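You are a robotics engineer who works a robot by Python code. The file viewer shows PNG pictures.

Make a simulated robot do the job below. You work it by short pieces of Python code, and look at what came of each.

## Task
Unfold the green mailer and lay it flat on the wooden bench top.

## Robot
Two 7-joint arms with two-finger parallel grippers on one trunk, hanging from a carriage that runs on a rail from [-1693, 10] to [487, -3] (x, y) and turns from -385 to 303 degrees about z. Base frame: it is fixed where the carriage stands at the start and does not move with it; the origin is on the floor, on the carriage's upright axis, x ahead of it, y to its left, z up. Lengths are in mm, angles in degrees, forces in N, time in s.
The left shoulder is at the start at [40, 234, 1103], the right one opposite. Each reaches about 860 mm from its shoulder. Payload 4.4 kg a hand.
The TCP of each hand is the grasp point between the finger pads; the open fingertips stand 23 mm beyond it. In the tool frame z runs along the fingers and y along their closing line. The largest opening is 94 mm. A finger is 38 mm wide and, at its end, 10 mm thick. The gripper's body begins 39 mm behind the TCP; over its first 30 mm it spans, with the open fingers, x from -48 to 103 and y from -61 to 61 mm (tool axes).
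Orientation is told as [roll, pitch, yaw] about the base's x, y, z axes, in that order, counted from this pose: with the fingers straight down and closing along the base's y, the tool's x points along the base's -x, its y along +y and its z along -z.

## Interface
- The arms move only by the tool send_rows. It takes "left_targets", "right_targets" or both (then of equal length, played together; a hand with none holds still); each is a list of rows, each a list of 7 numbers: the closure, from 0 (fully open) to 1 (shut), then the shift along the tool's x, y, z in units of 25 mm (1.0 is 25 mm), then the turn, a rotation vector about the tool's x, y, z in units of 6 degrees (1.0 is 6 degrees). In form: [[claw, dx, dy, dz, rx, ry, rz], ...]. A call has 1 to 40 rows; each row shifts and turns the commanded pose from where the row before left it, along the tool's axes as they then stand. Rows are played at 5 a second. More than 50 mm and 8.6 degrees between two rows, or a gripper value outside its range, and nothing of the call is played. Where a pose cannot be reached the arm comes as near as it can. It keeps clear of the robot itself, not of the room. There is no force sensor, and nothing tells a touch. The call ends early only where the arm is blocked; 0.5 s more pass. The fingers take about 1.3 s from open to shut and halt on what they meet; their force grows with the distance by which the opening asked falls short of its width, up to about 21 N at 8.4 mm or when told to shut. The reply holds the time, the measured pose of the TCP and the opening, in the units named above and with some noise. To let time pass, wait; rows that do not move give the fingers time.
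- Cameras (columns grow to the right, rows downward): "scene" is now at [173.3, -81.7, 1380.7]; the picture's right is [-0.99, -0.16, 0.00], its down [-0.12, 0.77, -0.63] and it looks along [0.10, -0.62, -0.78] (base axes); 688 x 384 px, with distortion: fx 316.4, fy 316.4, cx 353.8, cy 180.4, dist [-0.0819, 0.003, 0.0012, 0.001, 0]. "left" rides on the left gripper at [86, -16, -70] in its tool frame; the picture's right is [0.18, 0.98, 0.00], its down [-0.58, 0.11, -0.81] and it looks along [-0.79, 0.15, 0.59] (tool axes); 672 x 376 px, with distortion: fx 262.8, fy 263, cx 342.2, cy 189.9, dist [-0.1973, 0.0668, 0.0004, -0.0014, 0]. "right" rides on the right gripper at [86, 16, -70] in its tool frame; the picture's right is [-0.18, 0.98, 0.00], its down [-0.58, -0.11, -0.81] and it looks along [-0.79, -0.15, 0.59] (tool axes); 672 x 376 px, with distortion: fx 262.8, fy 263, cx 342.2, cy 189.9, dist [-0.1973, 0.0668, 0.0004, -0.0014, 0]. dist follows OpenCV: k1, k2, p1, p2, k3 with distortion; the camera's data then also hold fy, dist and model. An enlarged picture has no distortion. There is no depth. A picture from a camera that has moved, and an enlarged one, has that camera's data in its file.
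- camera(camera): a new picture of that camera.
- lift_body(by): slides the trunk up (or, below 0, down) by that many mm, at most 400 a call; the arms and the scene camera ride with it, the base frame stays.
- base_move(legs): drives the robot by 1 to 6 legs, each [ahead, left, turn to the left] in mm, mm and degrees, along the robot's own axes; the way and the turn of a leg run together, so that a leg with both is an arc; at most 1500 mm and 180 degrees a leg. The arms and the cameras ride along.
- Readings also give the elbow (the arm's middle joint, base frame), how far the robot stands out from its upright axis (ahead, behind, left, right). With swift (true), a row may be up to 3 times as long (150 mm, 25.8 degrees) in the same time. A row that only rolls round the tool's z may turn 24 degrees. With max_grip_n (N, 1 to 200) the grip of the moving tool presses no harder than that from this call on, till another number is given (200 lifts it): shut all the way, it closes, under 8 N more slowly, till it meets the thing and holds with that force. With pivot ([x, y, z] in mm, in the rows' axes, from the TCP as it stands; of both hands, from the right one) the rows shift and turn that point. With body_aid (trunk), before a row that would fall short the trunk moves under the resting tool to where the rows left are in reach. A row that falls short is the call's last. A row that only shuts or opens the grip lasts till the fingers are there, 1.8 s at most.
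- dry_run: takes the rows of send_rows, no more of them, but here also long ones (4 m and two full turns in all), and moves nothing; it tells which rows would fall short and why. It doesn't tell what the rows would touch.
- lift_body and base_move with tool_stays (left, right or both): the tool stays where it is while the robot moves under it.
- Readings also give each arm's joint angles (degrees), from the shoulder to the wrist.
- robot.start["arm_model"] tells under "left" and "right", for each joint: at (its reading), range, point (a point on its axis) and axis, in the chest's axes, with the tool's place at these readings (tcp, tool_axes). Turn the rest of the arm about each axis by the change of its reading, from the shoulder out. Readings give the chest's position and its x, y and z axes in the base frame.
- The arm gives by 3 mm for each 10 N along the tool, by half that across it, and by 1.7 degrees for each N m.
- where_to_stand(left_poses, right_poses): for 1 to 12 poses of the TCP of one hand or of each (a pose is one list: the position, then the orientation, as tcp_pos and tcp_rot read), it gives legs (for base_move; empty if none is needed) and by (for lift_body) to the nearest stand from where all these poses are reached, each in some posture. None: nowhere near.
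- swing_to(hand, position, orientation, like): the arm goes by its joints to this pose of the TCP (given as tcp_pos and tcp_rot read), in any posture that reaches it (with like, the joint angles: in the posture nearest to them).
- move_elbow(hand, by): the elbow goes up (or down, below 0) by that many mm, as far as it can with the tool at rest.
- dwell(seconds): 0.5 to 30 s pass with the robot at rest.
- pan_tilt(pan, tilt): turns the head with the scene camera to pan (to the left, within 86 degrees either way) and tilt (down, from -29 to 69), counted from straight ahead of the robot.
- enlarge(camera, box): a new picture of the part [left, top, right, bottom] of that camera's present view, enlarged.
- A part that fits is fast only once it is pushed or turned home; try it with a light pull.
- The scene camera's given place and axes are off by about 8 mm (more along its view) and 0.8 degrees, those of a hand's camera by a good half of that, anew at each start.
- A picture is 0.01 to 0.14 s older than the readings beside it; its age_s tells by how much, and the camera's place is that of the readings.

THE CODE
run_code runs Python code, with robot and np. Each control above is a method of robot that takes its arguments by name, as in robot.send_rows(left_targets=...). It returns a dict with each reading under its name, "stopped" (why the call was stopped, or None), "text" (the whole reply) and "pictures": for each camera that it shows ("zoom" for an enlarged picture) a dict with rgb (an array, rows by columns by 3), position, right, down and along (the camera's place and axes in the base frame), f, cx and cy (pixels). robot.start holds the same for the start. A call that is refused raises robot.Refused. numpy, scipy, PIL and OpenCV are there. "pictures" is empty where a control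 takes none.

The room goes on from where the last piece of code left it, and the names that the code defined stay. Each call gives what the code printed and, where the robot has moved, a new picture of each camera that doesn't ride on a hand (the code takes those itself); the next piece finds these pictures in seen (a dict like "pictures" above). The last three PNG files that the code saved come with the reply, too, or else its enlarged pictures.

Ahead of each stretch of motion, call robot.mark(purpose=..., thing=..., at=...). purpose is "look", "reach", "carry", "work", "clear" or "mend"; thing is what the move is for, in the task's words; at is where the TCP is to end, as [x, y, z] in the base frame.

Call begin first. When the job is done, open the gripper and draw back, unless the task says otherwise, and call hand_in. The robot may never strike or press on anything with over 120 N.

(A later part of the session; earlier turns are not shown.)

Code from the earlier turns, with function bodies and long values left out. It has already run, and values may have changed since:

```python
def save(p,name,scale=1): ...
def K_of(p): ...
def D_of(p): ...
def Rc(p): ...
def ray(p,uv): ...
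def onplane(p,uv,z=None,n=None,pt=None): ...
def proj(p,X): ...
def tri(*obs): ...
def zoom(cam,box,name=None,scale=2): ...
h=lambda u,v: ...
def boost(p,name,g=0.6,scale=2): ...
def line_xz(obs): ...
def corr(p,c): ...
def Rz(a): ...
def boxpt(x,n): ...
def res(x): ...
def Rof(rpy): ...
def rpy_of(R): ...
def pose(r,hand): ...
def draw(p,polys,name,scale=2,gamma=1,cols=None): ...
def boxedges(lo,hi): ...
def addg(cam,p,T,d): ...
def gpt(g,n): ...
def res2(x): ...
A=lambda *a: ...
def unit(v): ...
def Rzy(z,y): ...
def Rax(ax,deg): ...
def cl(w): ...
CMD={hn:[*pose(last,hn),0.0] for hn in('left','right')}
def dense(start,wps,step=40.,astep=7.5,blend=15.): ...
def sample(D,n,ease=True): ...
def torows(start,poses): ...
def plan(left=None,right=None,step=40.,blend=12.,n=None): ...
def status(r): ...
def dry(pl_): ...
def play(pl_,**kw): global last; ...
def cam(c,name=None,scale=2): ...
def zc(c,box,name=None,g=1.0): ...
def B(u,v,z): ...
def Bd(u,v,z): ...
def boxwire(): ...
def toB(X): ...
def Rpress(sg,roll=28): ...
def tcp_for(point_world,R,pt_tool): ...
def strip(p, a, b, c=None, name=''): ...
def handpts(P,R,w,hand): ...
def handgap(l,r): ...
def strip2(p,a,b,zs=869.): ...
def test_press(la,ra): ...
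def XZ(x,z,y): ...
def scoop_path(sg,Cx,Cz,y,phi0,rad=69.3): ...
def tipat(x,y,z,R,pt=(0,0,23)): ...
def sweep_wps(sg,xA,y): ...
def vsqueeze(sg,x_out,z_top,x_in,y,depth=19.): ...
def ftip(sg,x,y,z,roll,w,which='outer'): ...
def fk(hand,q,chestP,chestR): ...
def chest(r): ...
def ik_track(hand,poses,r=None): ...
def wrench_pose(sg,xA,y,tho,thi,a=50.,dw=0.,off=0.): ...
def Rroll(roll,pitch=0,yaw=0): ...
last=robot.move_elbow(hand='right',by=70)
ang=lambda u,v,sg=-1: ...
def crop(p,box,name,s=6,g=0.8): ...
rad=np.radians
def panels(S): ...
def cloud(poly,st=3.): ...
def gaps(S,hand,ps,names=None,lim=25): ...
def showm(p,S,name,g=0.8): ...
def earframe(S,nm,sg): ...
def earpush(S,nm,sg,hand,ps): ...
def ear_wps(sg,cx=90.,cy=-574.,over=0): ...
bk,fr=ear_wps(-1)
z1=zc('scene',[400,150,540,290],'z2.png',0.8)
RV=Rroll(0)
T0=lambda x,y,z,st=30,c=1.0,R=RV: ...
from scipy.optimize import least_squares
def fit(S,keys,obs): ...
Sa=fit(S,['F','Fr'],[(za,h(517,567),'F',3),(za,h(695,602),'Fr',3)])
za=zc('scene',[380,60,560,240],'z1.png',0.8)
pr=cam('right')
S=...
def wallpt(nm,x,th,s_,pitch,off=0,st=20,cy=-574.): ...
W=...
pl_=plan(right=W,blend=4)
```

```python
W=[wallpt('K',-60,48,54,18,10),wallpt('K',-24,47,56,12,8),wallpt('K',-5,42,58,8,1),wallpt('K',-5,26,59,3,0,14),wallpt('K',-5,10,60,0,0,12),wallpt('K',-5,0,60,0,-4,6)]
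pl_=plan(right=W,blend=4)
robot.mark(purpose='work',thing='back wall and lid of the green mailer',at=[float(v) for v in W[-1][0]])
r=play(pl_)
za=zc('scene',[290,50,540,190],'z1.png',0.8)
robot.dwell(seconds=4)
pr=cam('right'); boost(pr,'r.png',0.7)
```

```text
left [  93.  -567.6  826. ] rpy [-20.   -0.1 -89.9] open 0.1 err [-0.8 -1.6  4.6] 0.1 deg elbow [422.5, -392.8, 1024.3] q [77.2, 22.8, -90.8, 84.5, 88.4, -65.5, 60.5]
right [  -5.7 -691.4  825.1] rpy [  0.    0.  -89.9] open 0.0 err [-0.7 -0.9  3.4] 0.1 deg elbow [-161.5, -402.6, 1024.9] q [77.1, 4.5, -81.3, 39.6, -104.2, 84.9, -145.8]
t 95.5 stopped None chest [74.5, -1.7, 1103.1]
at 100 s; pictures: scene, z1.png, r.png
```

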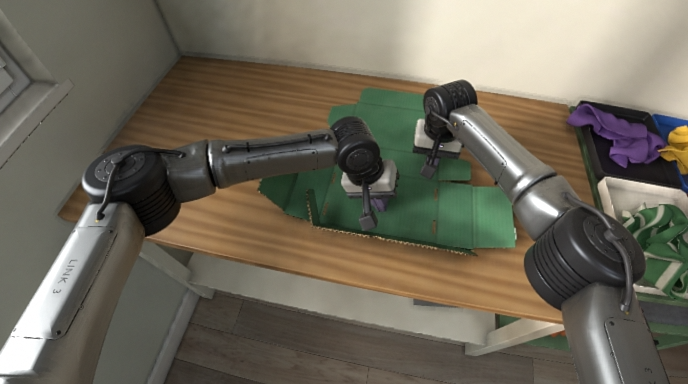

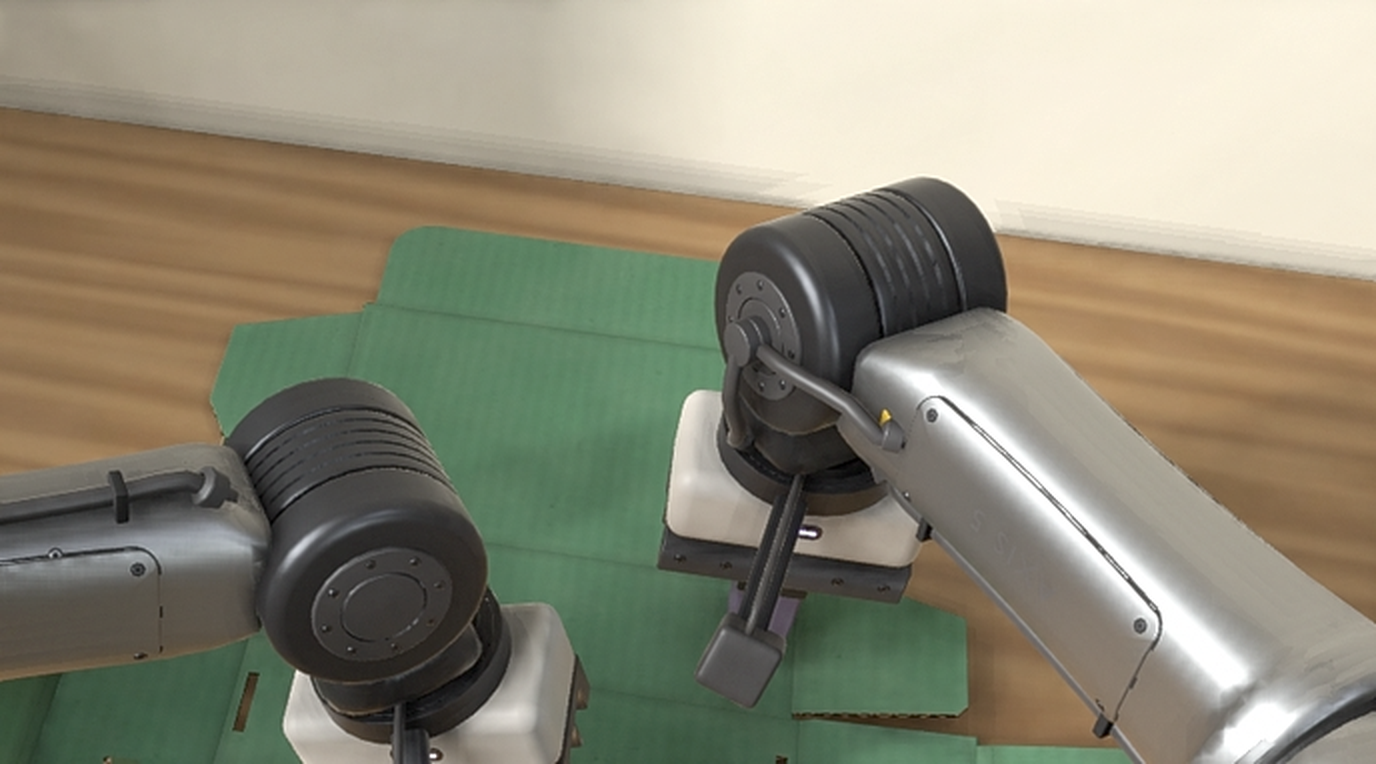

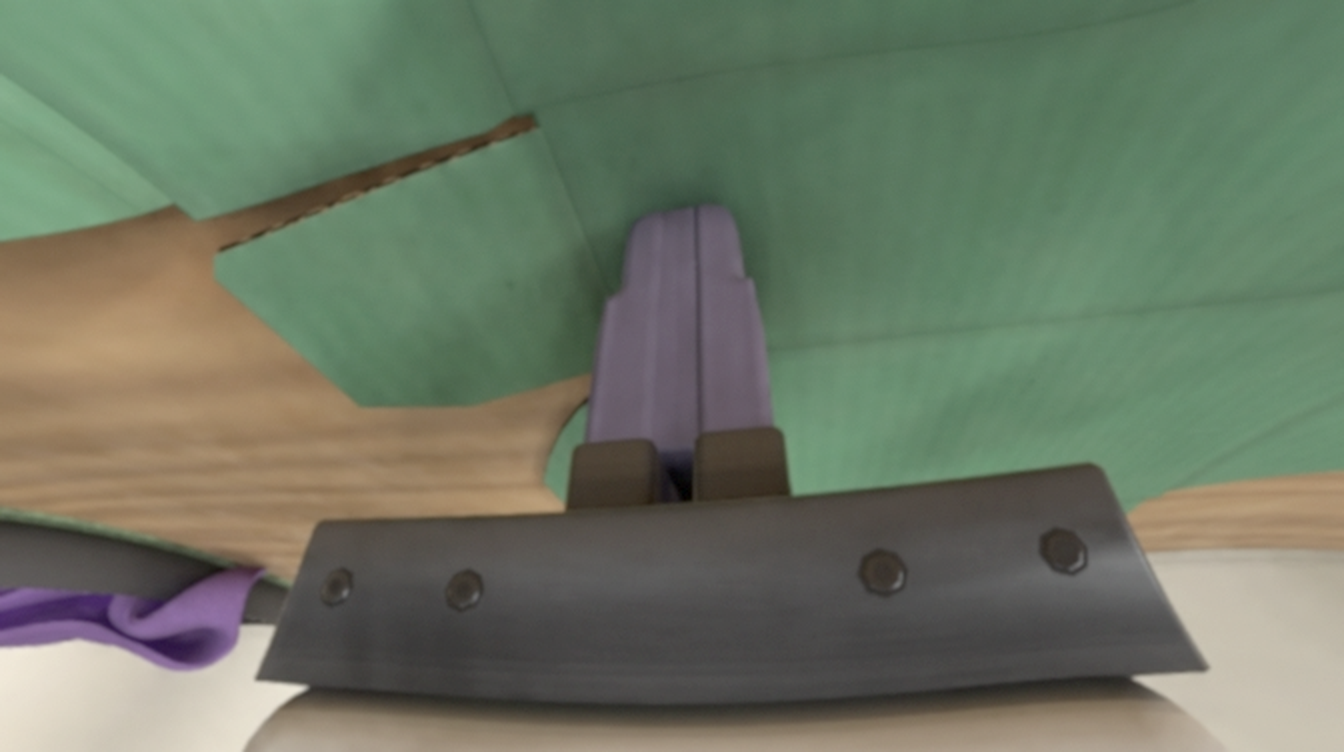

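```python
print(np.round(tri((pr,h(215,252)),(za,h(960,715)))[0],1) if isinstance(tri((pr,h(215,252)),(za,h(960,715))),tuple) else tri((pr,h(215,252)),(za,h(960,715))))
print(tri((pr,h(358,405)),(za,h(965,617))), tri((pr,h(538,127)),(za,h(793,716))))
S.update(K=5,Kr=5)
W=[T0(-8,-680,825,20),T0(-14,-630,850,35),T0(-14,-540,856,38),wallpt('F',-8,57,57,0,3,25),wallpt('F',-6,42,58,0,0,16),wallpt('F',-5,26,59,0,0,14),wallpt('F',-5,10,60,0,0,12),wallpt('F',-5,0,60,0,-4,6)]
pl_=plan(right=W,blend=4)
for ps in pl_['right']: print(np.round(ps[0]),gaps(S,'right',ps),round(handgap(CMD['left'],ps)))
r=dry(pl_)
if 'every row' in r['text']:
    robot.mark(purpose='work',thing='front wall of the green mailer',at=[float(v) for v in W[-1][0]])
    r=play(pl_)
    za=zc('scene',[290,50,540,190],'z1.png',0.8)
    robot.dwell(seconds=4)
    pl=cam('left'); boost(pl,'l.png',0.7)
    pr=cam('right'); boost(pr,'r.png',0.7)
```

```text
[ -88.4 -651.7  817.4]
(array([ -89.9, -699.1,  820.9]), [0.8, 0.8]) (array([ -25.8, -652. ,  799.3]), [0.8, 0.8])
[  -6. -687.  831.] {'floor': 20, 'K': 1, 'Kr': 8, 'lid': 11, 'dustr': 15, 'ro': 24} 38
[  -8. -679.  848.] {'K': 19, 'Kr': 20} 41
[ -12. -649.  863.] {} 46
[ -14. -617.  874.] {} 42
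[ -14. -580.  876.] {} 43
[ -14. -543.  879.] {} 44
[ -11. -518.  877.] {} 41
[  -9. -495.  875.] {'F': 8, 'Fr': 9} 41
[  -7. -480.  867.] {'F': 1, 'Fr': 7} 45
[  -5. -470.  857.] {'F': 1, 'Fr': 5} 42
[  -5. -463.  847.] {'F': 0, 'Fr': 5} 38
[  -5. -459.  836.] {'floor': 24, 'F': 1, 'Fr': 5} 35
[  -5. -458.  830.] {'floor': 23, 'F': 1, 'Fr': 3} 35
[  -5. -458.  825.] {'floor': 23, 'F': 1, 'Fr': 2} 35
[  -5. -458.  822.] {'floor': 23, 'F': 1, 'Fr': 2} 35
DRY 15 rows: every row is in reach
left [  92.9 -567.7  825.9] rpy [-20.   -0.1 -89.9] open 0.1 err [-0.9 -1.7  4.5] 0.1 deg elbow [421.6, -390.9, 1024.1] q [77.1, 22.8, -90.9, 84.5, 88.3, -65.5, 60.5]
right [  -7.3 -457.9  826.6] rpy [  0.    0.  -89.9] open 0.0 err [-2.3 -0.4  4.9] 0.1 deg elbow [-317.9, -356.9, 984.7] q [69.2, 28.9, -83.5, 108.4, -108.4, 92.2, -102.5]
t 102.9 stopped None chest [75.0, -1.3, 1103.8]
at 107 s; pictures: scene, z1.png, l.png, r.png
```

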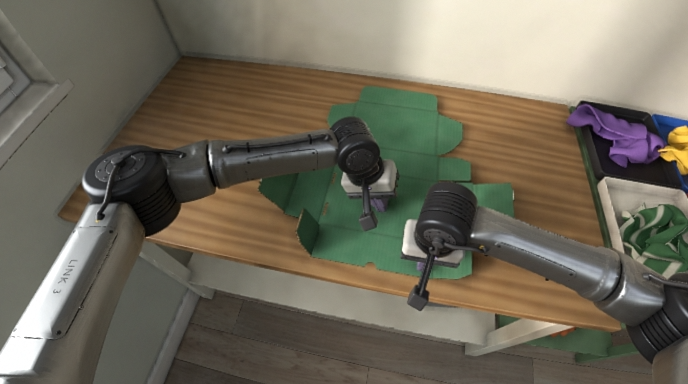

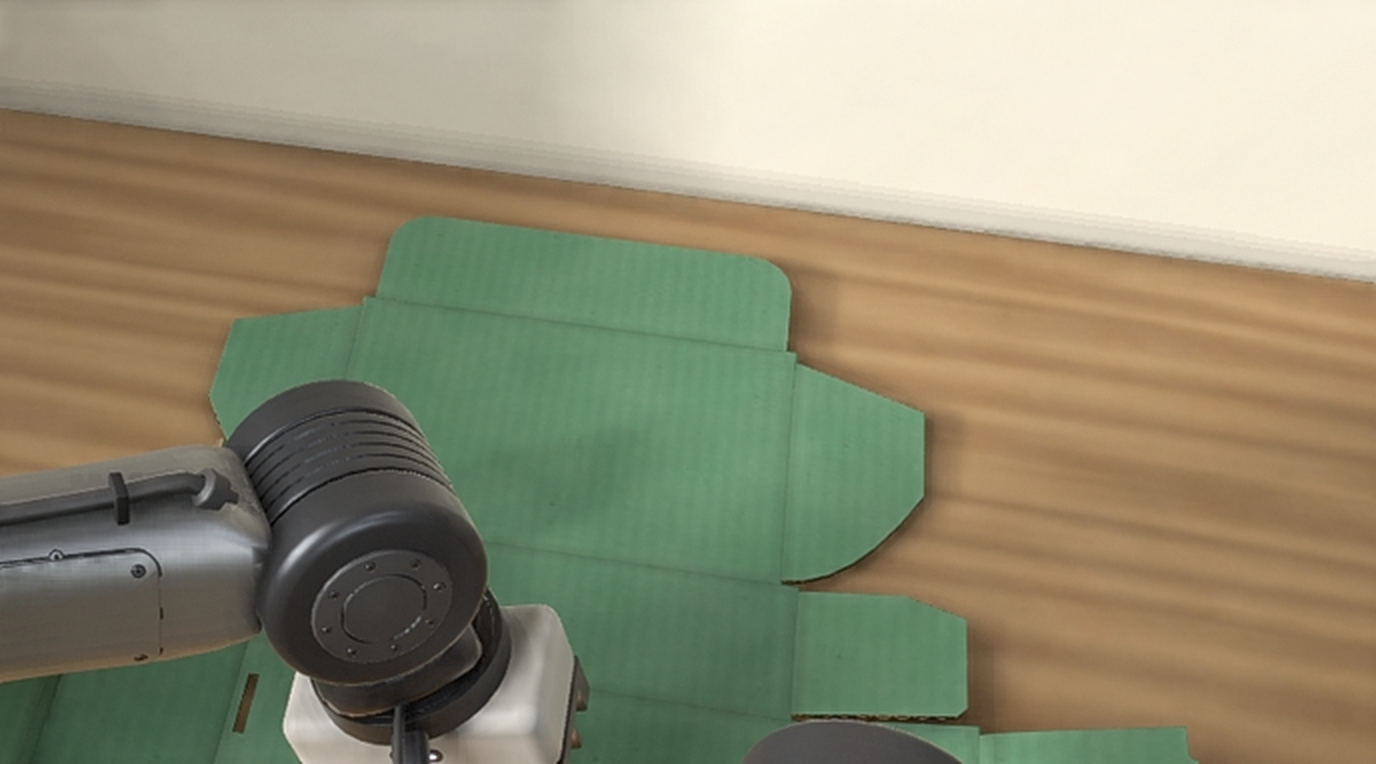

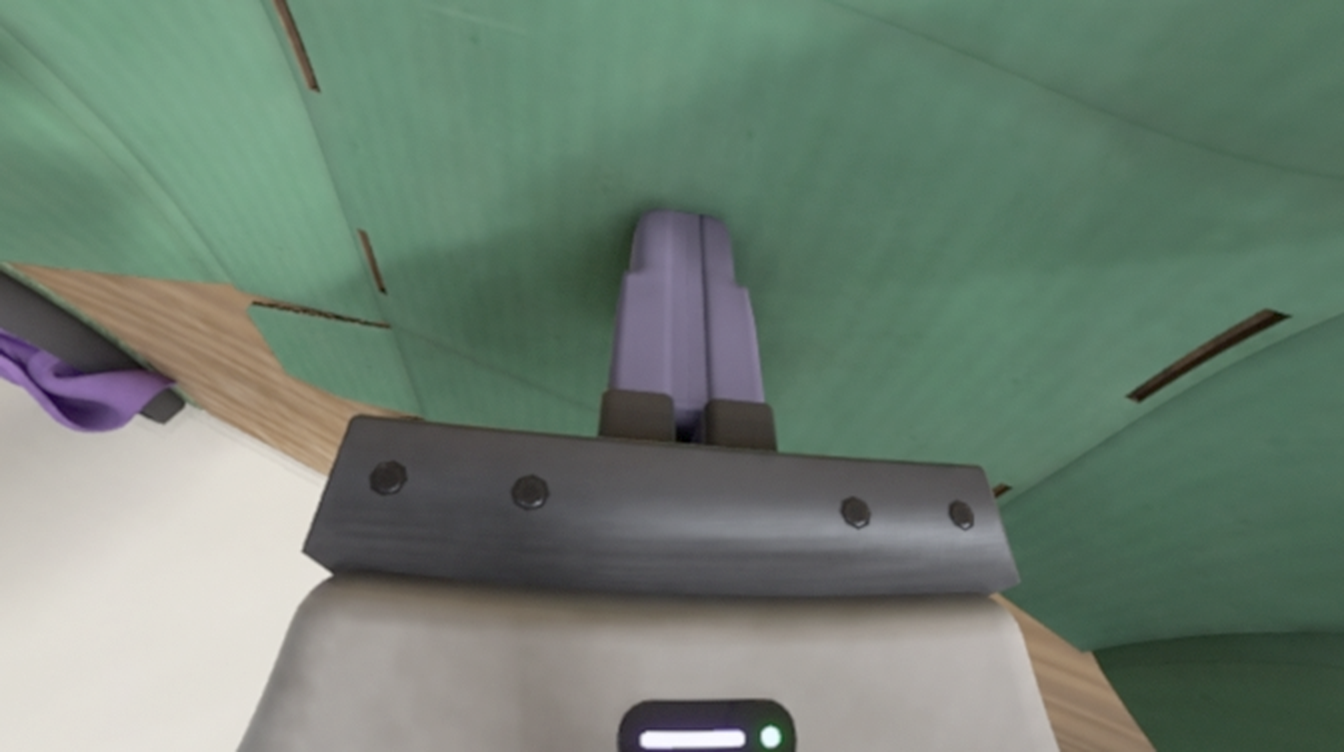

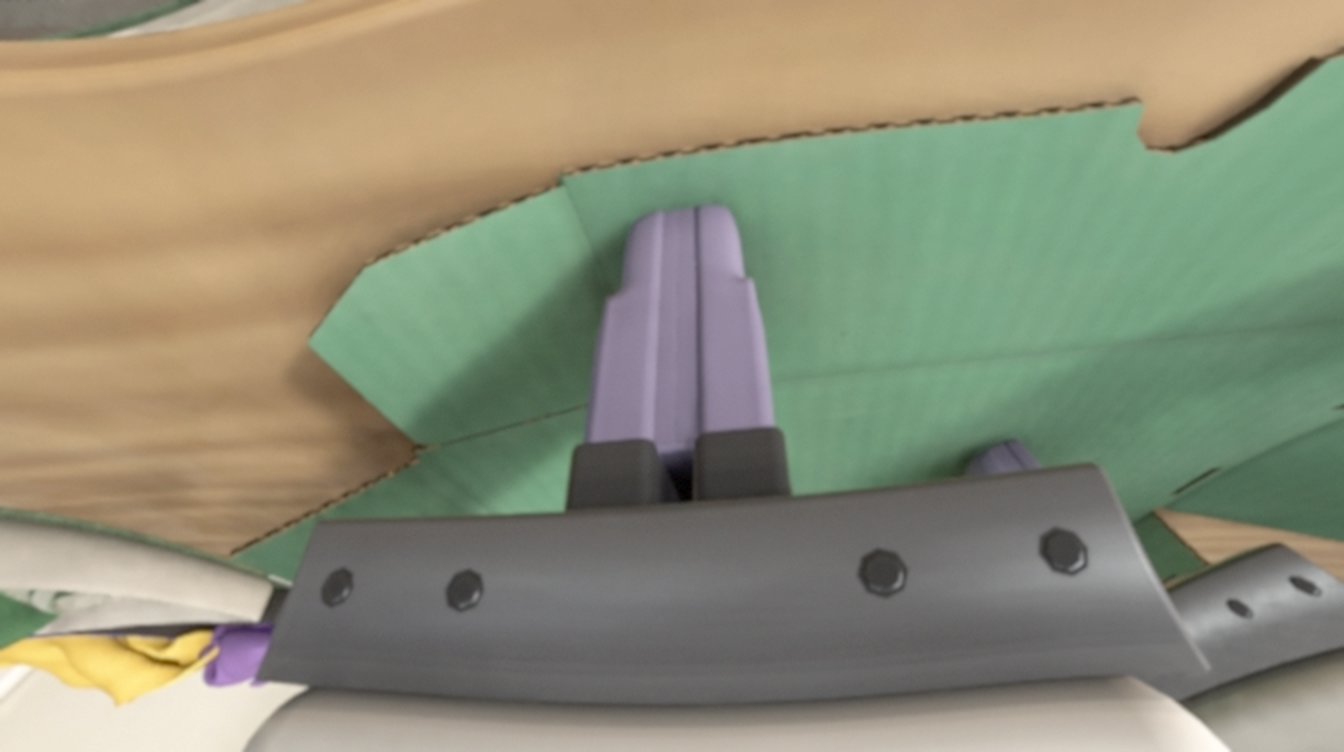

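```python
for nm,a_,b_ in (('Kr low',(252,303),(960,716)),('Kr up',(286,372),(966,620)),('hinge',(390,326),(793,716))):
    print(nm,tri((pl,h(*a_)),(za,h(*b_))))
print('lid corners on z=802..815')
for uv in [(795,352),(365,297),(925,413),(925,495),(233,318),(208,400),(755,257),(430,216)]:
    print(uv,[np.round(onplane(za,h(*uv),z_)[:2]) for z_ in (802,810,820)])
print('front ear')
for uv in [(563,178),(363,268),(308,343),(415,445)]:
    print(uv,[np.round(onplane(pr,h(*uv),z_)[:2]) for z_ in (802,810,816,822)])
z2=zc('scene',[250,150,390,280],'z2.png',0.7)
```

```text
Kr low (array([ -89.2, -651.9,  816.4]), [0.6, 0.6])
Kr up (array([ -91.2, -698.7,  820.3]), [1.1, 1.1])
hinge (array([ -25.5, -649.6,  801.3]), [1.0, 1.0])
lid corners on z=802..815
(795, 352) [array([ -16., -868.]), array([ -15., -859.]), array([ -13., -848.])]
(365, 297) [array([ 199., -867.]), array([ 197., -858.]), array([ 195., -847.])]
(925, 413) [array([ -79., -838.]), array([ -76., -829.]), array([ -74., -819.])]
(925, 495) [array([ -79., -785.]), array([ -76., -777.]), array([ -74., -768.])]
(233, 318) [array([ 261., -839.]), array([ 258., -831.]), array([ 255., -820.])]
(208, 400) [array([ 260., -782.]), array([ 257., -774.]), array([ 254., -765.])]
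(755, 257) [array([   7., -934.]), array([   8., -924.]), array([  10., -912.])]
(430, 216) [array([ 177., -934.]), array([ 176., -924.]), array([ 174., -912.])]
front ear
(563, 178) [array([ -25., -429.]), array([ -22., -425.]), array([ -20., -421.]), array([ -18., -418.])]
(363, 268) [array([ -78., -440.]), array([ -70., -435.]), array([ -64., -431.]), array([ -58., -426.])]
(308, 343) [array([-113., -460.]), array([-102., -453.]), array([ -93., -447.]), array([ -85., -442.])]
(415, 445) [array([-115., -517.]), array([-103., -504.]), array([ -95., -494.]), array([ -86., -485.])]
at 107 s; pictures: z2.png
```

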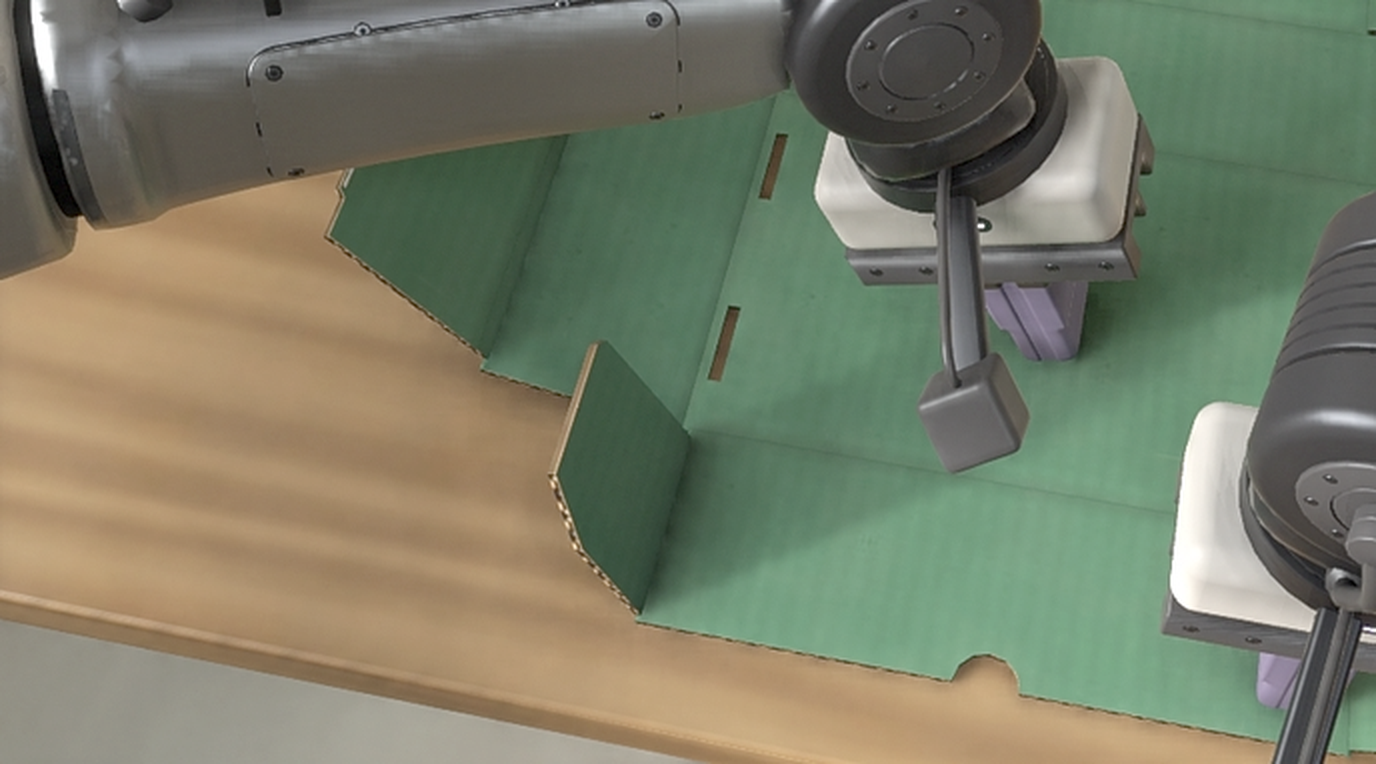

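```python
zr=zc('right',[150,205,250,275],'z1.png',0.6)
zl=zc('left',[60,115,160,175],'z2.png',0.6)
zs=zc('scene',[455,170,525,210],'z3.png',0.7)
```

```text
at 107 s; pictures: z1.png, z2.png, z3.png
```

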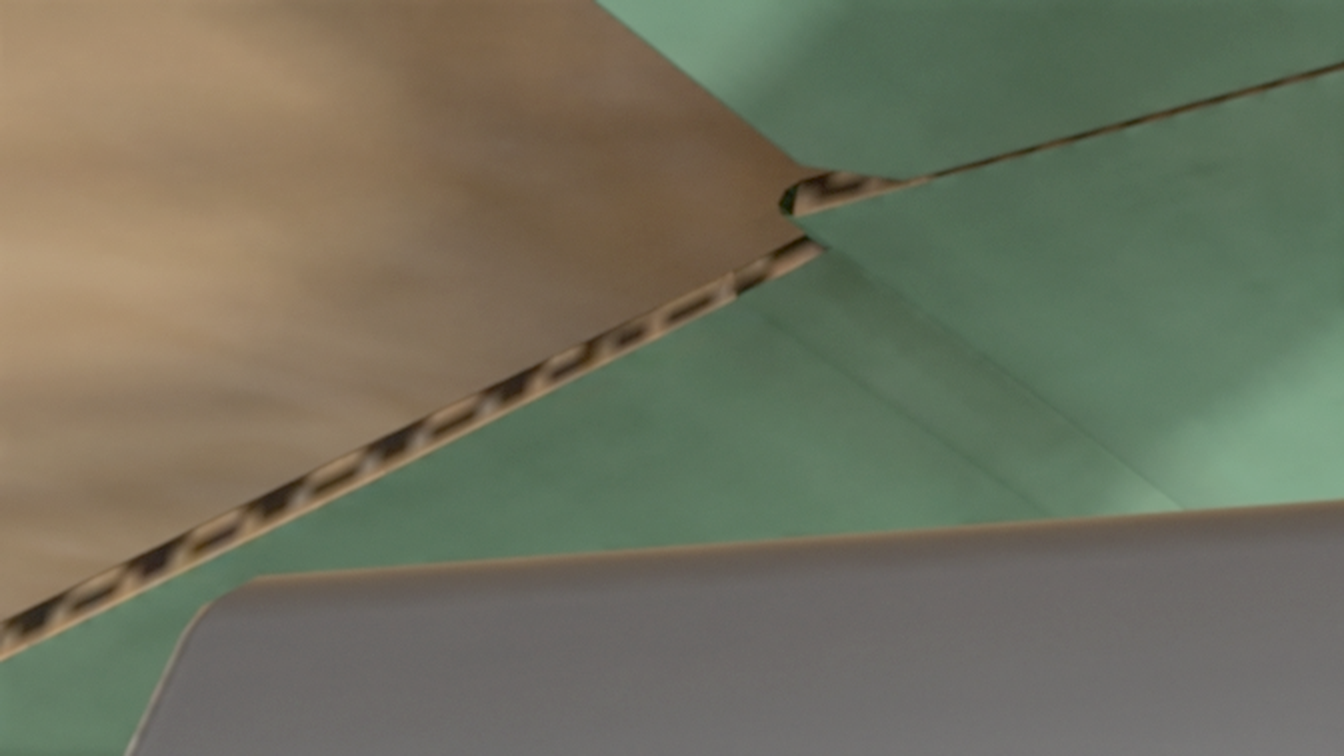

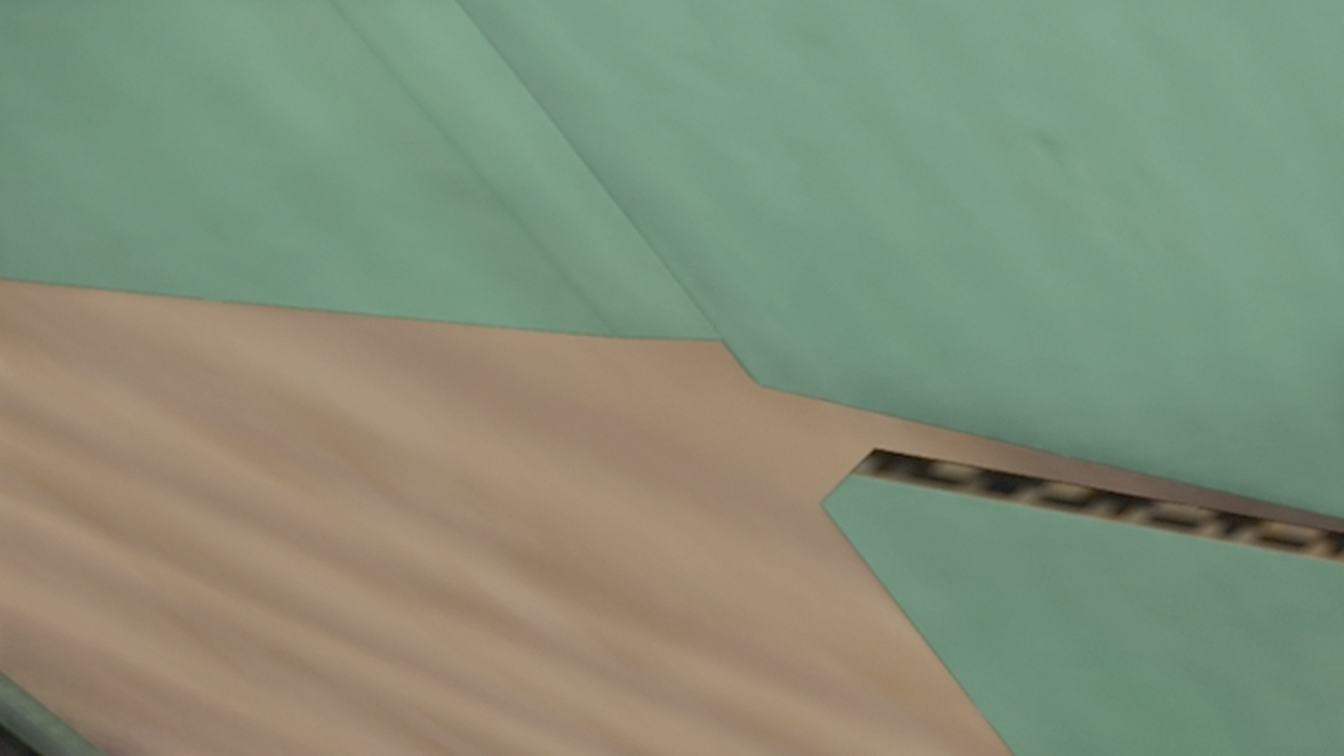

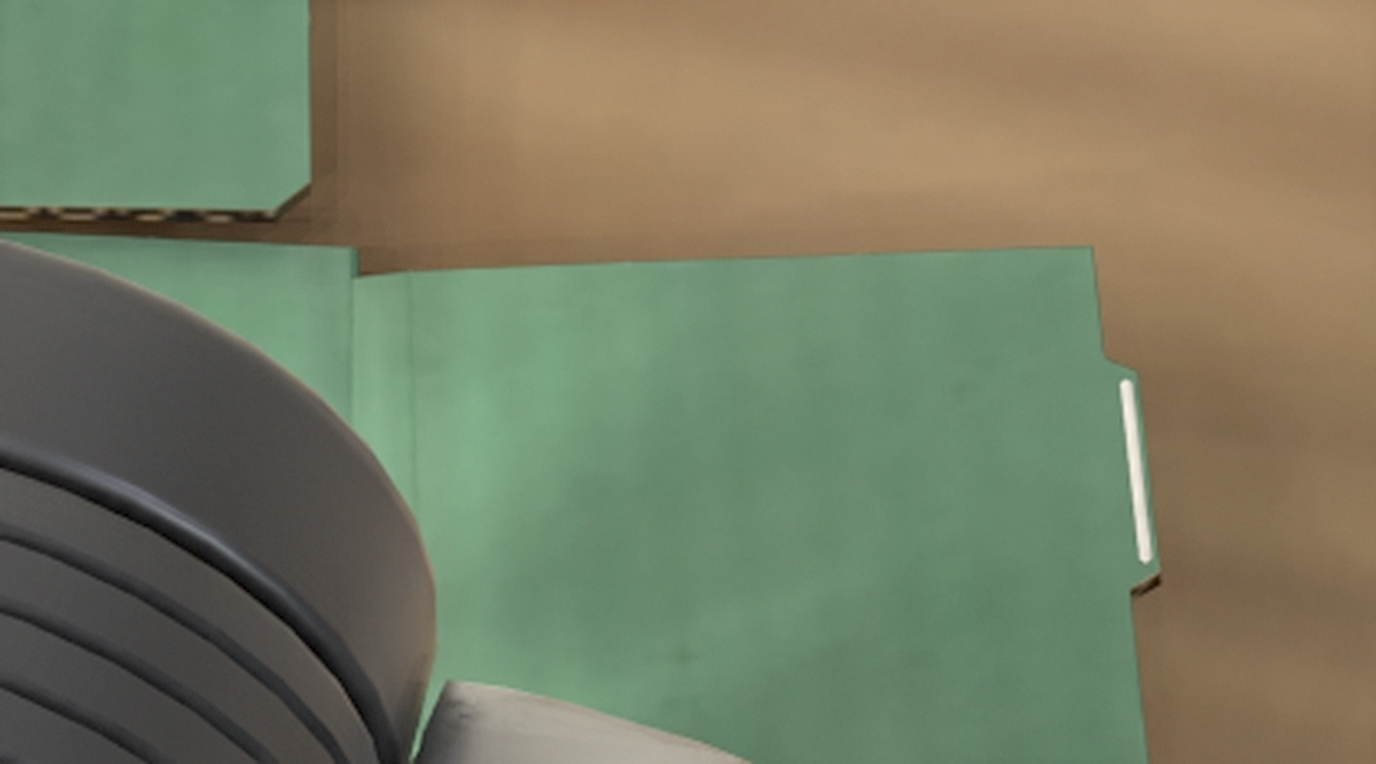

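```python
def slope(p,a_,b_,y,sg=-1):
    u=onplane(p,h(*a_),n=A(0,1,0),pt=A(0,y,0)); v=onplane(p,h(*b_),n=A(0,1,0),pt=A(0,y,0)); return ang(u,v,sg)
print('left cam ',slope(zl,(1240,495),(762,385),-649),slope(zl,(720,340),(612,336),-646),slope(zl,(612,336),(0,279),-646))
print('right cam',slope(zr,(1340,68),(795,218),-500),slope(zr,(828,250),(738,296),-503),slope(zr,(738,296),(0,659),-503))
print('scene    ',slope(zs,(0,233),(352,248),-649),slope(zs,(356,277),(410,271),-646),slope(zs,(410,271),(1092,246),-646))
```

```text
left cam  10.9 27.2 22.0
right cam 11.8 27.5 26.3
scene     11.4 27.9 20.0
at 107 s; pictures: none, as the robot has not moved
```

```python
S.update(F=0,K=1.5,Fr=14,Kr=14,ro=11,ri=22,Fl=68,Kl=68)
def earpt(nm,sg,e,r_,v,off=0,st=20):
    o,ex,up,nin=earframe(dict(S,**{nm:0}),nm,sg); a=rad(e)
    P=o+v*up+r_*(np.cos(a)*ex+np.sin(a)*nin)+(1.2+off)*(-np.sin(a)*ex+np.cos(a)*nin)
    return (tipat(P[0]-sg*8.5,P[1],P[2],RV),RV,1.0,st)
def eararc(nm,sg): return [earpt(nm,sg,70,52,33,6,24),earpt(nm,sg,50,52,33,0,18),earpt(nm,sg,30,52,33,0,16),earpt(nm,sg,12,52,33,0,12),earpt(nm,sg,0,52,33,-3,6)]
W=[(tipat(104,-580,826,Rroll(-17)),Rroll(-17),1.0,22),(tipat(160,-660,858,Rroll(-6)),Rroll(-6),1.0,36)]+eararc('K',1)
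pl_=plan(left=W,blend=5)
for ps in pl_['left']: print(np.round(ps[0]),gaps(S,'left',ps),round(handgap(ps,CMD['right'])))
r=dry(pl_)
```

```text
[  99. -570.  830.] {'floor': 3} 38
[ 109. -579.  846.] {'floor': 19} 45
[ 126. -604.  858.] {} 64
[ 144. -632.  869.] {} 77
[ 163. -659.  880.] {} 98
[ 183. -670.  879.] {} 119
[ 203. -680.  876.] {'Kl': 10} 139
[ 220. -681.  869.] {'Kl': 2} 154
[ 233. -682.  860.] {'Kl': 1} 165
[ 241. -682.  848.] {'Kl': 2, 'lo': 20} 173
[ 245. -682.  837.] {'Kl': 4, 'lo': 15} 178
[ 247. -682.  831.] {'Kl': 2, 'lo': 15, 'li': 22} 180
[ 247. -682.  826.] {'Kl': 4, 'lo': 15, 'li': 19} 181
[ 248. -682.  823.] {'Kl': 2, 'lo': 15, 'li': 17} 182
DRY 14 rows: every row is in reach
at 107 s; pictures: scene
```

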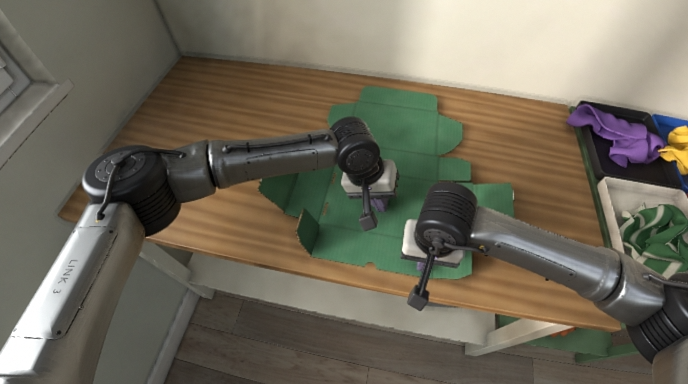

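```python
robot.mark(purpose='work',thing='back left ear of the green mailer',at=[float(v) for v in W[-1][0]])
r=play(pl_)
robot.dwell(seconds=2)
za=zc('scene',[230,70,540,290],'z1.png',0.8)
pl=cam('left'); boost(pl,'l.png',0.7)
```

```text
left [ 247.4 -679.9  824.9] rpy [ -0.2  -0.2 -90.1] open 0.1 err [-0.1  1.6  2.2] 0.3 deg elbow [408.0, -402.2, 1051.3] q [81.8, 20.8, -95.3, 55.4, 88.4, -78.6, 35.6]
right [  -7.3 -457.9  826.6] rpy [  0.1   0.  -89.9] open 0.0 err [-2.3 -0.4  4.9] 0.1 deg elbow [-318.2, -357.9, 985.0] q [69.1, 28.9, -83.5, 108.3, -108.5, 92.0, -102.6]
t 109.9 stopped None chest [75.5, -1.9, 1105.4]
at 112 s; pictures: scene, z1.png, l.png
```

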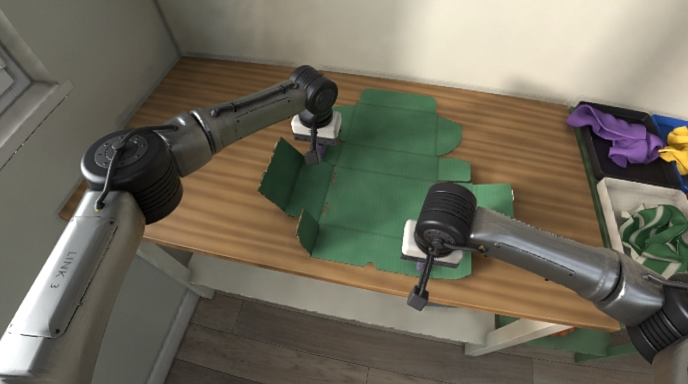

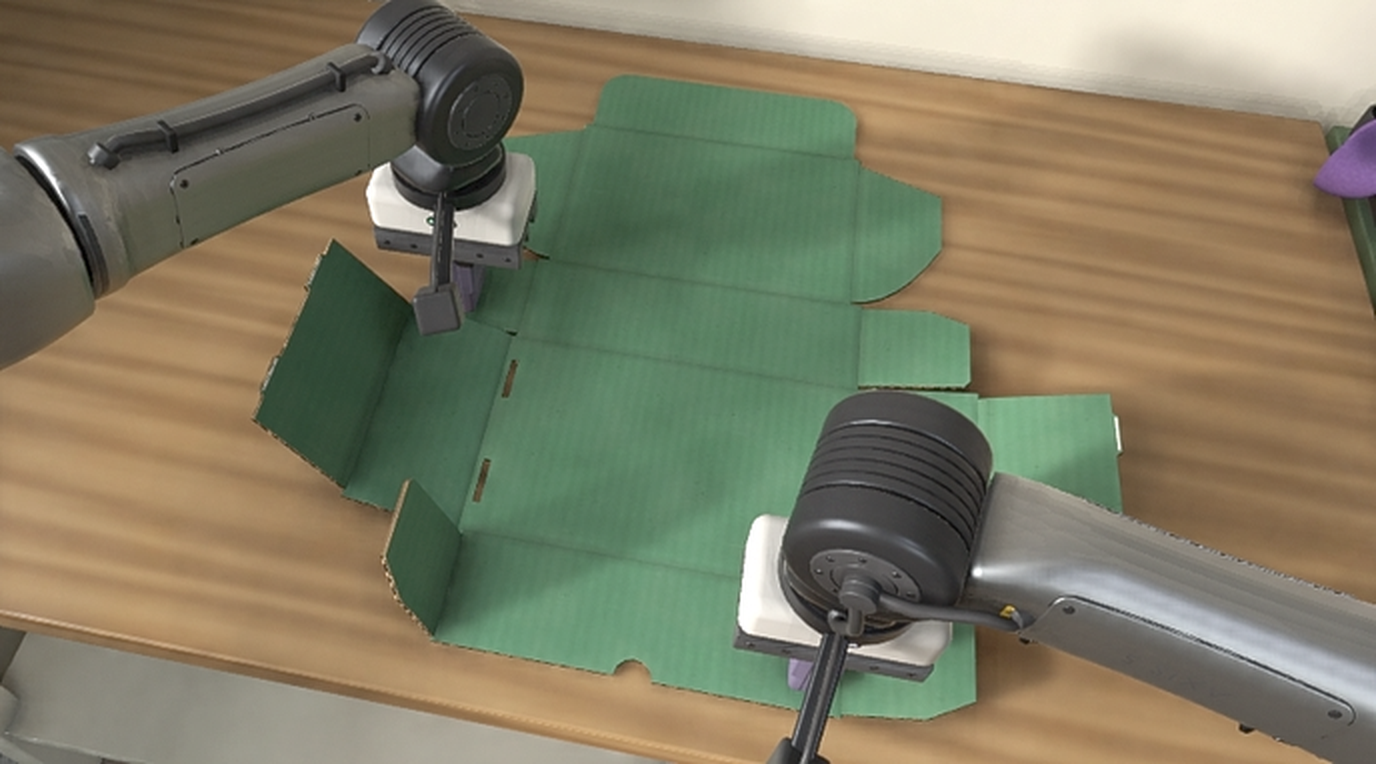

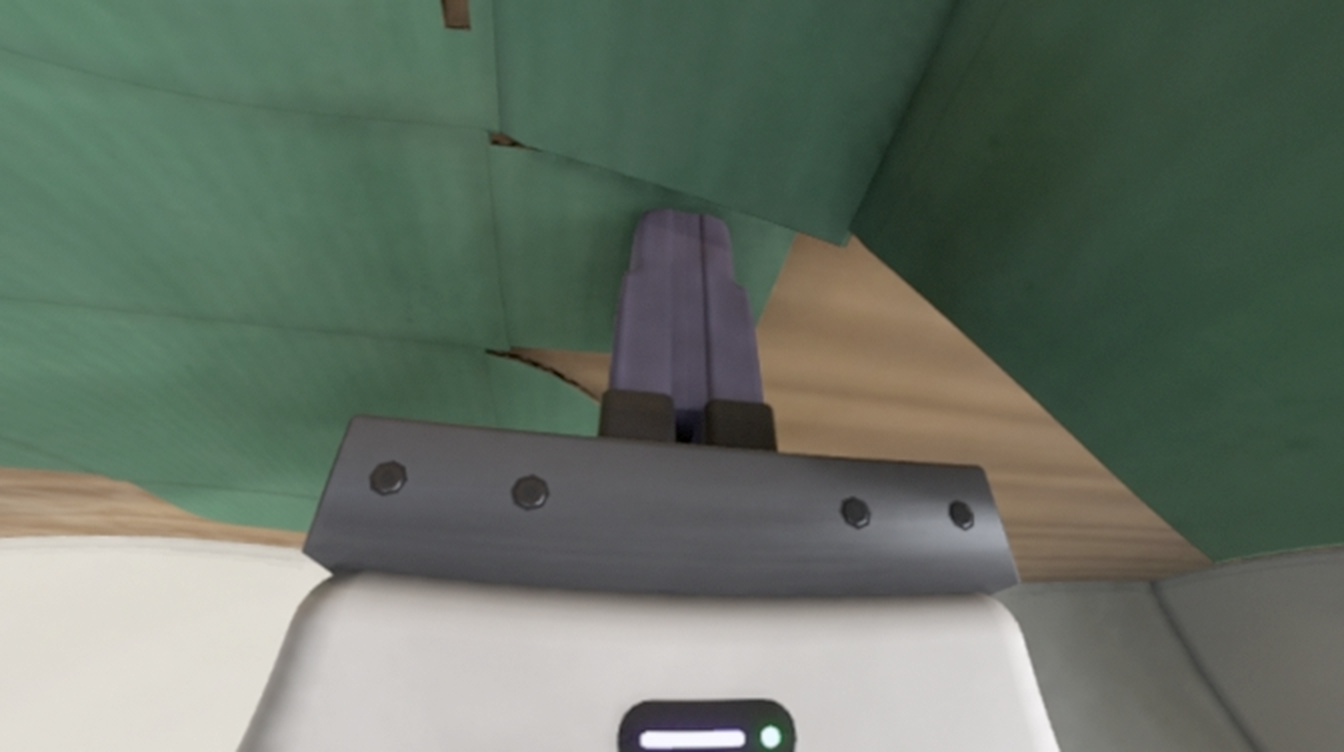

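```python
print('A',line_xz([(za,h(513,335)),(za,h(460,530)),(pl,h(500,130))]))
print('B',line_xz([(za,h(343,495)),(pl,h(843,246)),(pl,h(962,0))]))
print('E',line_xz([(za,h(333,240)),(za,h(255,418)),(pl,h(1215,560))]))
zl=zc('left',[380,85,480,150],'z2.png',0.5)
```

```text
A (array([206.8, 802.4]), array([-0.9,  0.9, -0. ]))
B (array([280.2, 808.9]), array([-0. , -0.3,  0.3]))
E (array([317.3, 881.9]), array([ 0.2, -0.2,  0. ]))
at 112 s; pictures: z2.png
```

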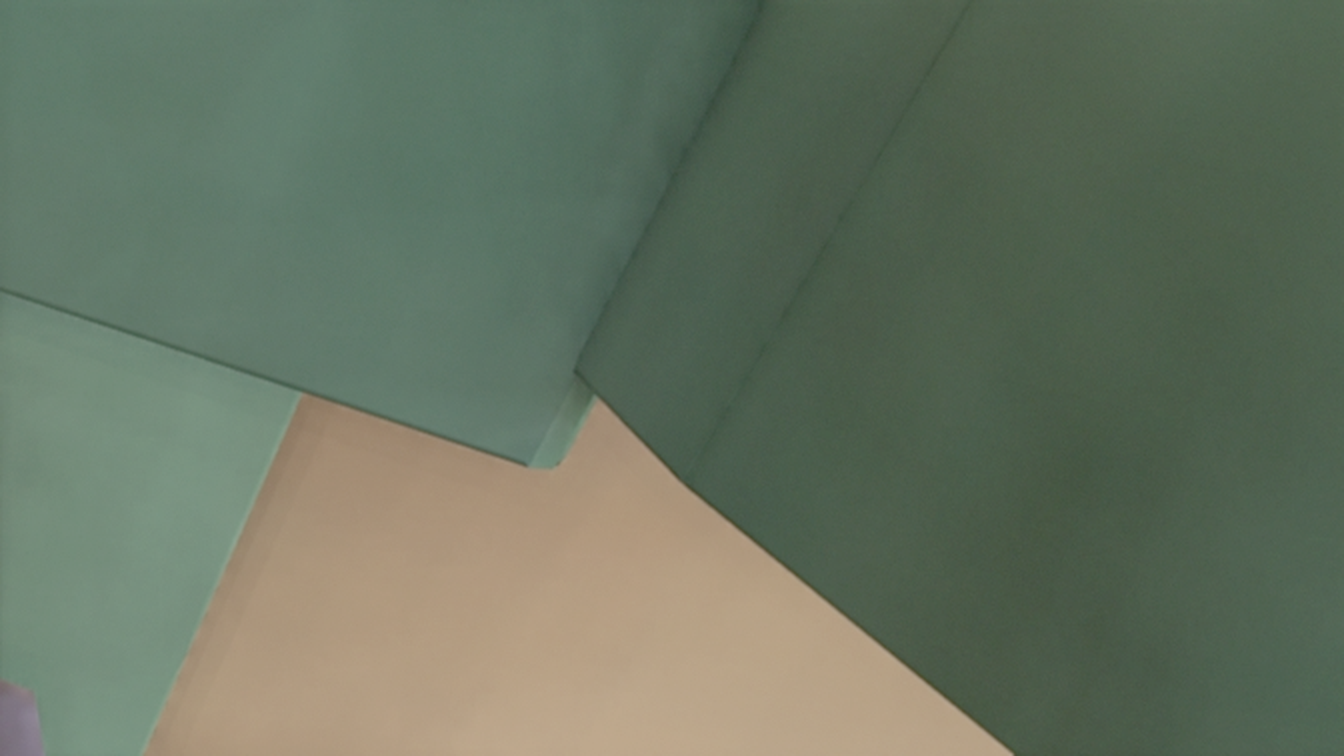

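```python
print(slope(zl,(0,290),(527,466),-649,1),slope(zl,(576,371),(686,485),-646,1),slope(zl,(686,485),(1015,754),-646,1))
for uv,y in(((527,466),-649),((576,371),-646),((686,485),-646)): print(np.round(onplane(zl,h(*uv),n=A(0,1,0),pt=A(0,y,0)),1))
print(np.round(onplane(pl,h(1215,560),n=A(0,1,0),pt=A(0,-646,0)),1),np.round(onplane(pl,h(500,130),802.5),1))
```

```text
16.2 62.3 52.2
[ 271.7 -649.   824.6]
[ 272.4 -646.   823.2]
[ 275.2 -646.   828.4]
[ 318.2 -646.   881.8] [ 206.8 -649.   802.5]
at 112 s; pictures: none, as the robot has not moved
```

```python
S.update(Kl=14,lo=15,li=52)
W=[T0(250,-676,824,20),T0(256,-640,838,30),T0(266,-585,840,30),T0(276,-575,834,18),T0(281,-575,816,14),T0(285,-575,803,8),T0(285,-575,794,5)]
pl_=plan(left=W,blend=3)
for ps in pl_['left']: print(np.round(ps[0]),gaps(S,'left',ps))
r=dry(pl_)
if 'every row' in r['text']:
    robot.mark(purpose='work',thing='left side flap of the green mailer',at=[float(v) for v in W[-1][0]])
    r=play(pl_)
    robot.dwell(seconds=2)
    za=zc('scene',[230,130,370,270],'z1.png',0.7)
    pl=cam('left'); boost(pl,'l.png',0.7)
```

```text
[ 248. -679.  832.] {'Kl': 1, 'lo': 13, 'li': 18}
[ 251. -672.  848.] {'Kl': 8, 'lo': 11, 'li': 18}
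[ 255. -647.  858.] {'Kl': 18, 'lo': 18, 'li': 18}
[ 260. -621.  862.] {'lo': 20, 'li': 16}
[ 264. -593.  863.] {'lo': 20, 'li': 13}
[ 273. -578.  858.] {'lo': 16, 'li': 3}
[ 279. -575.  848.] {'lo': 6, 'li': 0}
[ 282. -575.  837.] {'lo': 3, 'li': 0}
[ 284. -575.  830.] {'lo': 3, 'li': 0}
[ 285. -575.  824.] {'lo': 3, 'li': 1}
[ 285. -575.  819.] {'lo': 1, 'li': 0}
[ 285. -575.  817.] {'lo': 2, 'li': 1}
DRY 12 rows: every row is in reach
left [ 287.5 -575.6  826. ] rpy [  0.   -0.2 -89.9] open 0.1 err [ 2.5 -0.6  9. ] 0.2 deg elbow [517.2, -355.1, 1061.5] q [82.5, 38.9, -97.9, 89.0, 84.1, -77.3, 51.8]
right [  -7.2 -457.9  826.6] rpy [ -0.1   0.1 -89.9] open 0.0 err [-2.2 -0.4  4.9] 0.2 deg elbow [-319.4, -356.2, 986.1] q [69.0, 29.0, -83.7, 108.3, -108.6, 92.1, -102.6]
t 114.6 stopped None chest [73.9, -0.3, 1106.9]
at 117 s; pictures: scene, z1.png, l.png
```

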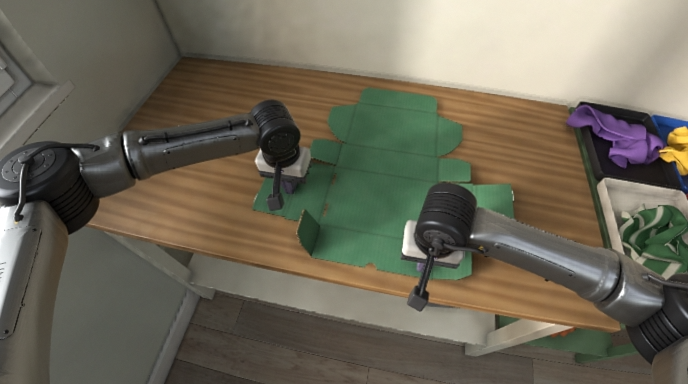

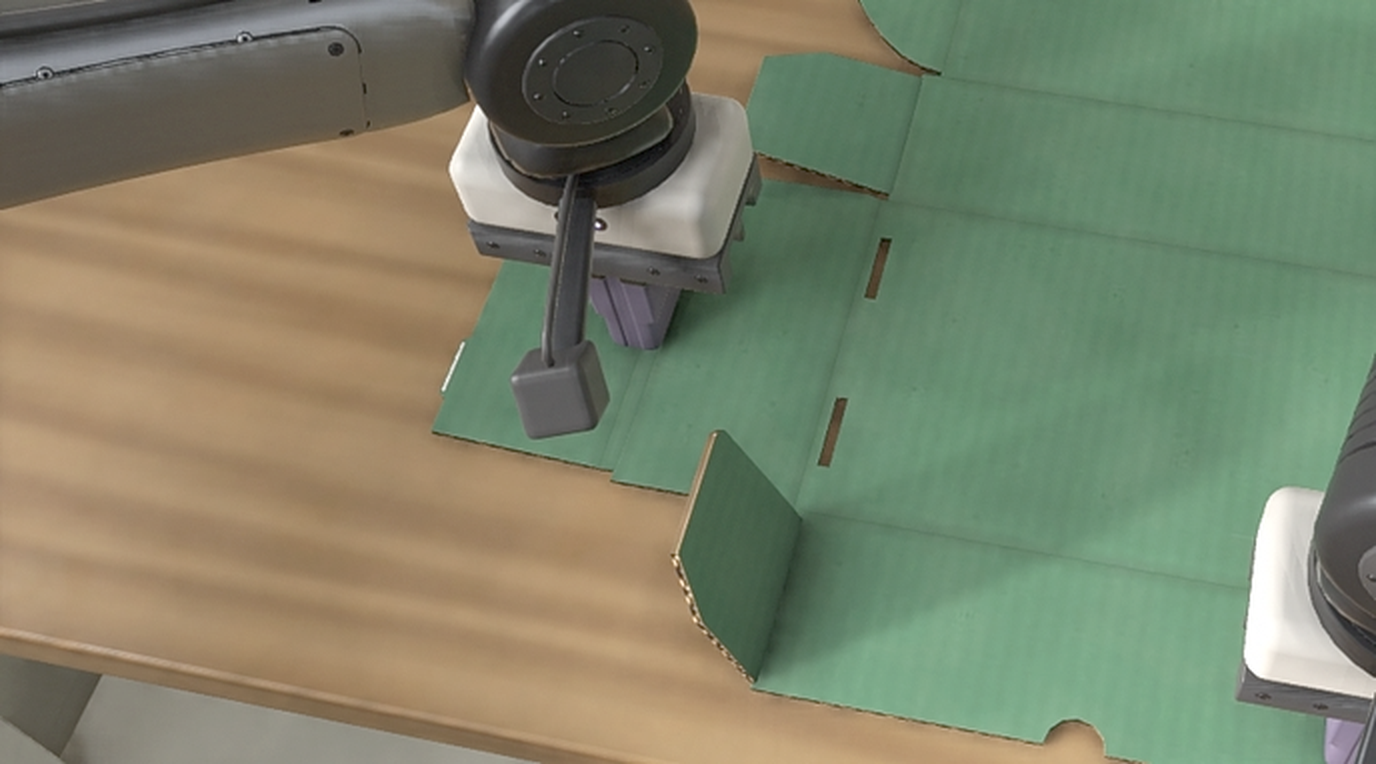

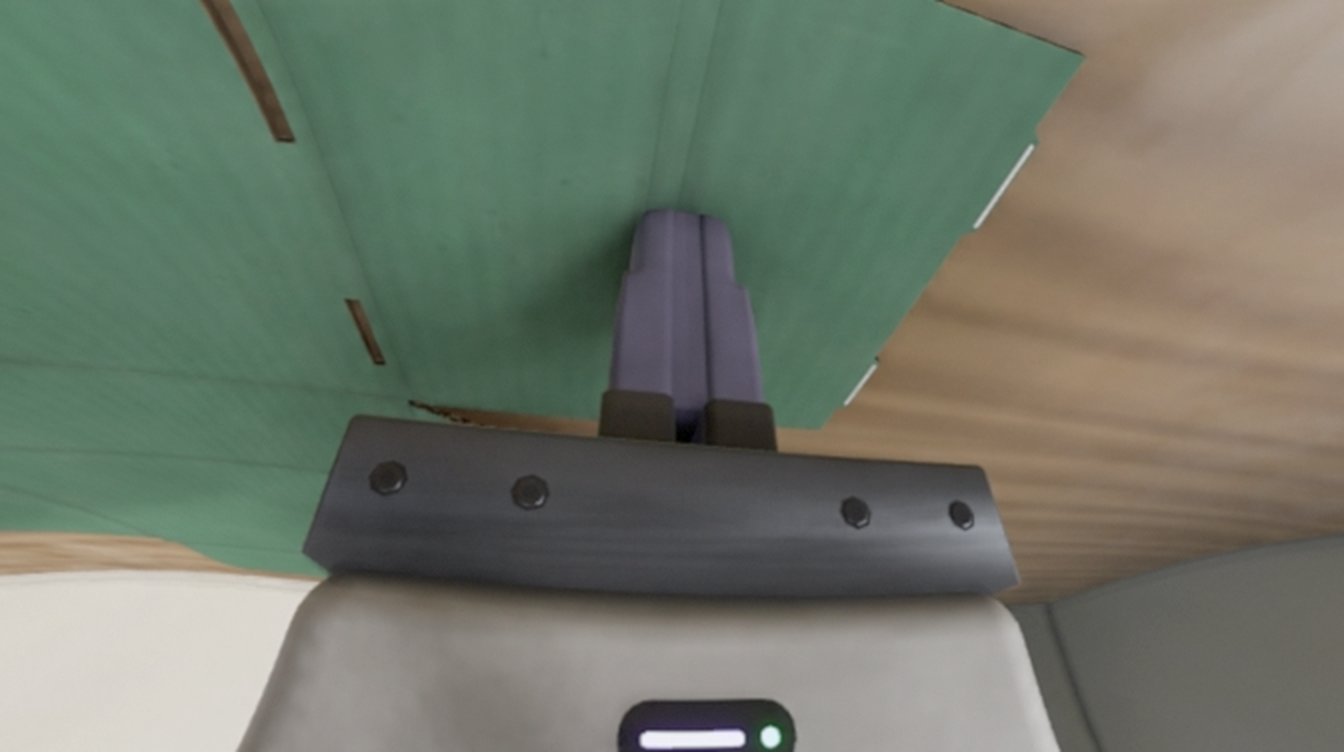

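```python
zs=zc('scene',[262,200,312,228],'z1.png',0.6)
```

```text
at 117 s; pictures: z1.png
```

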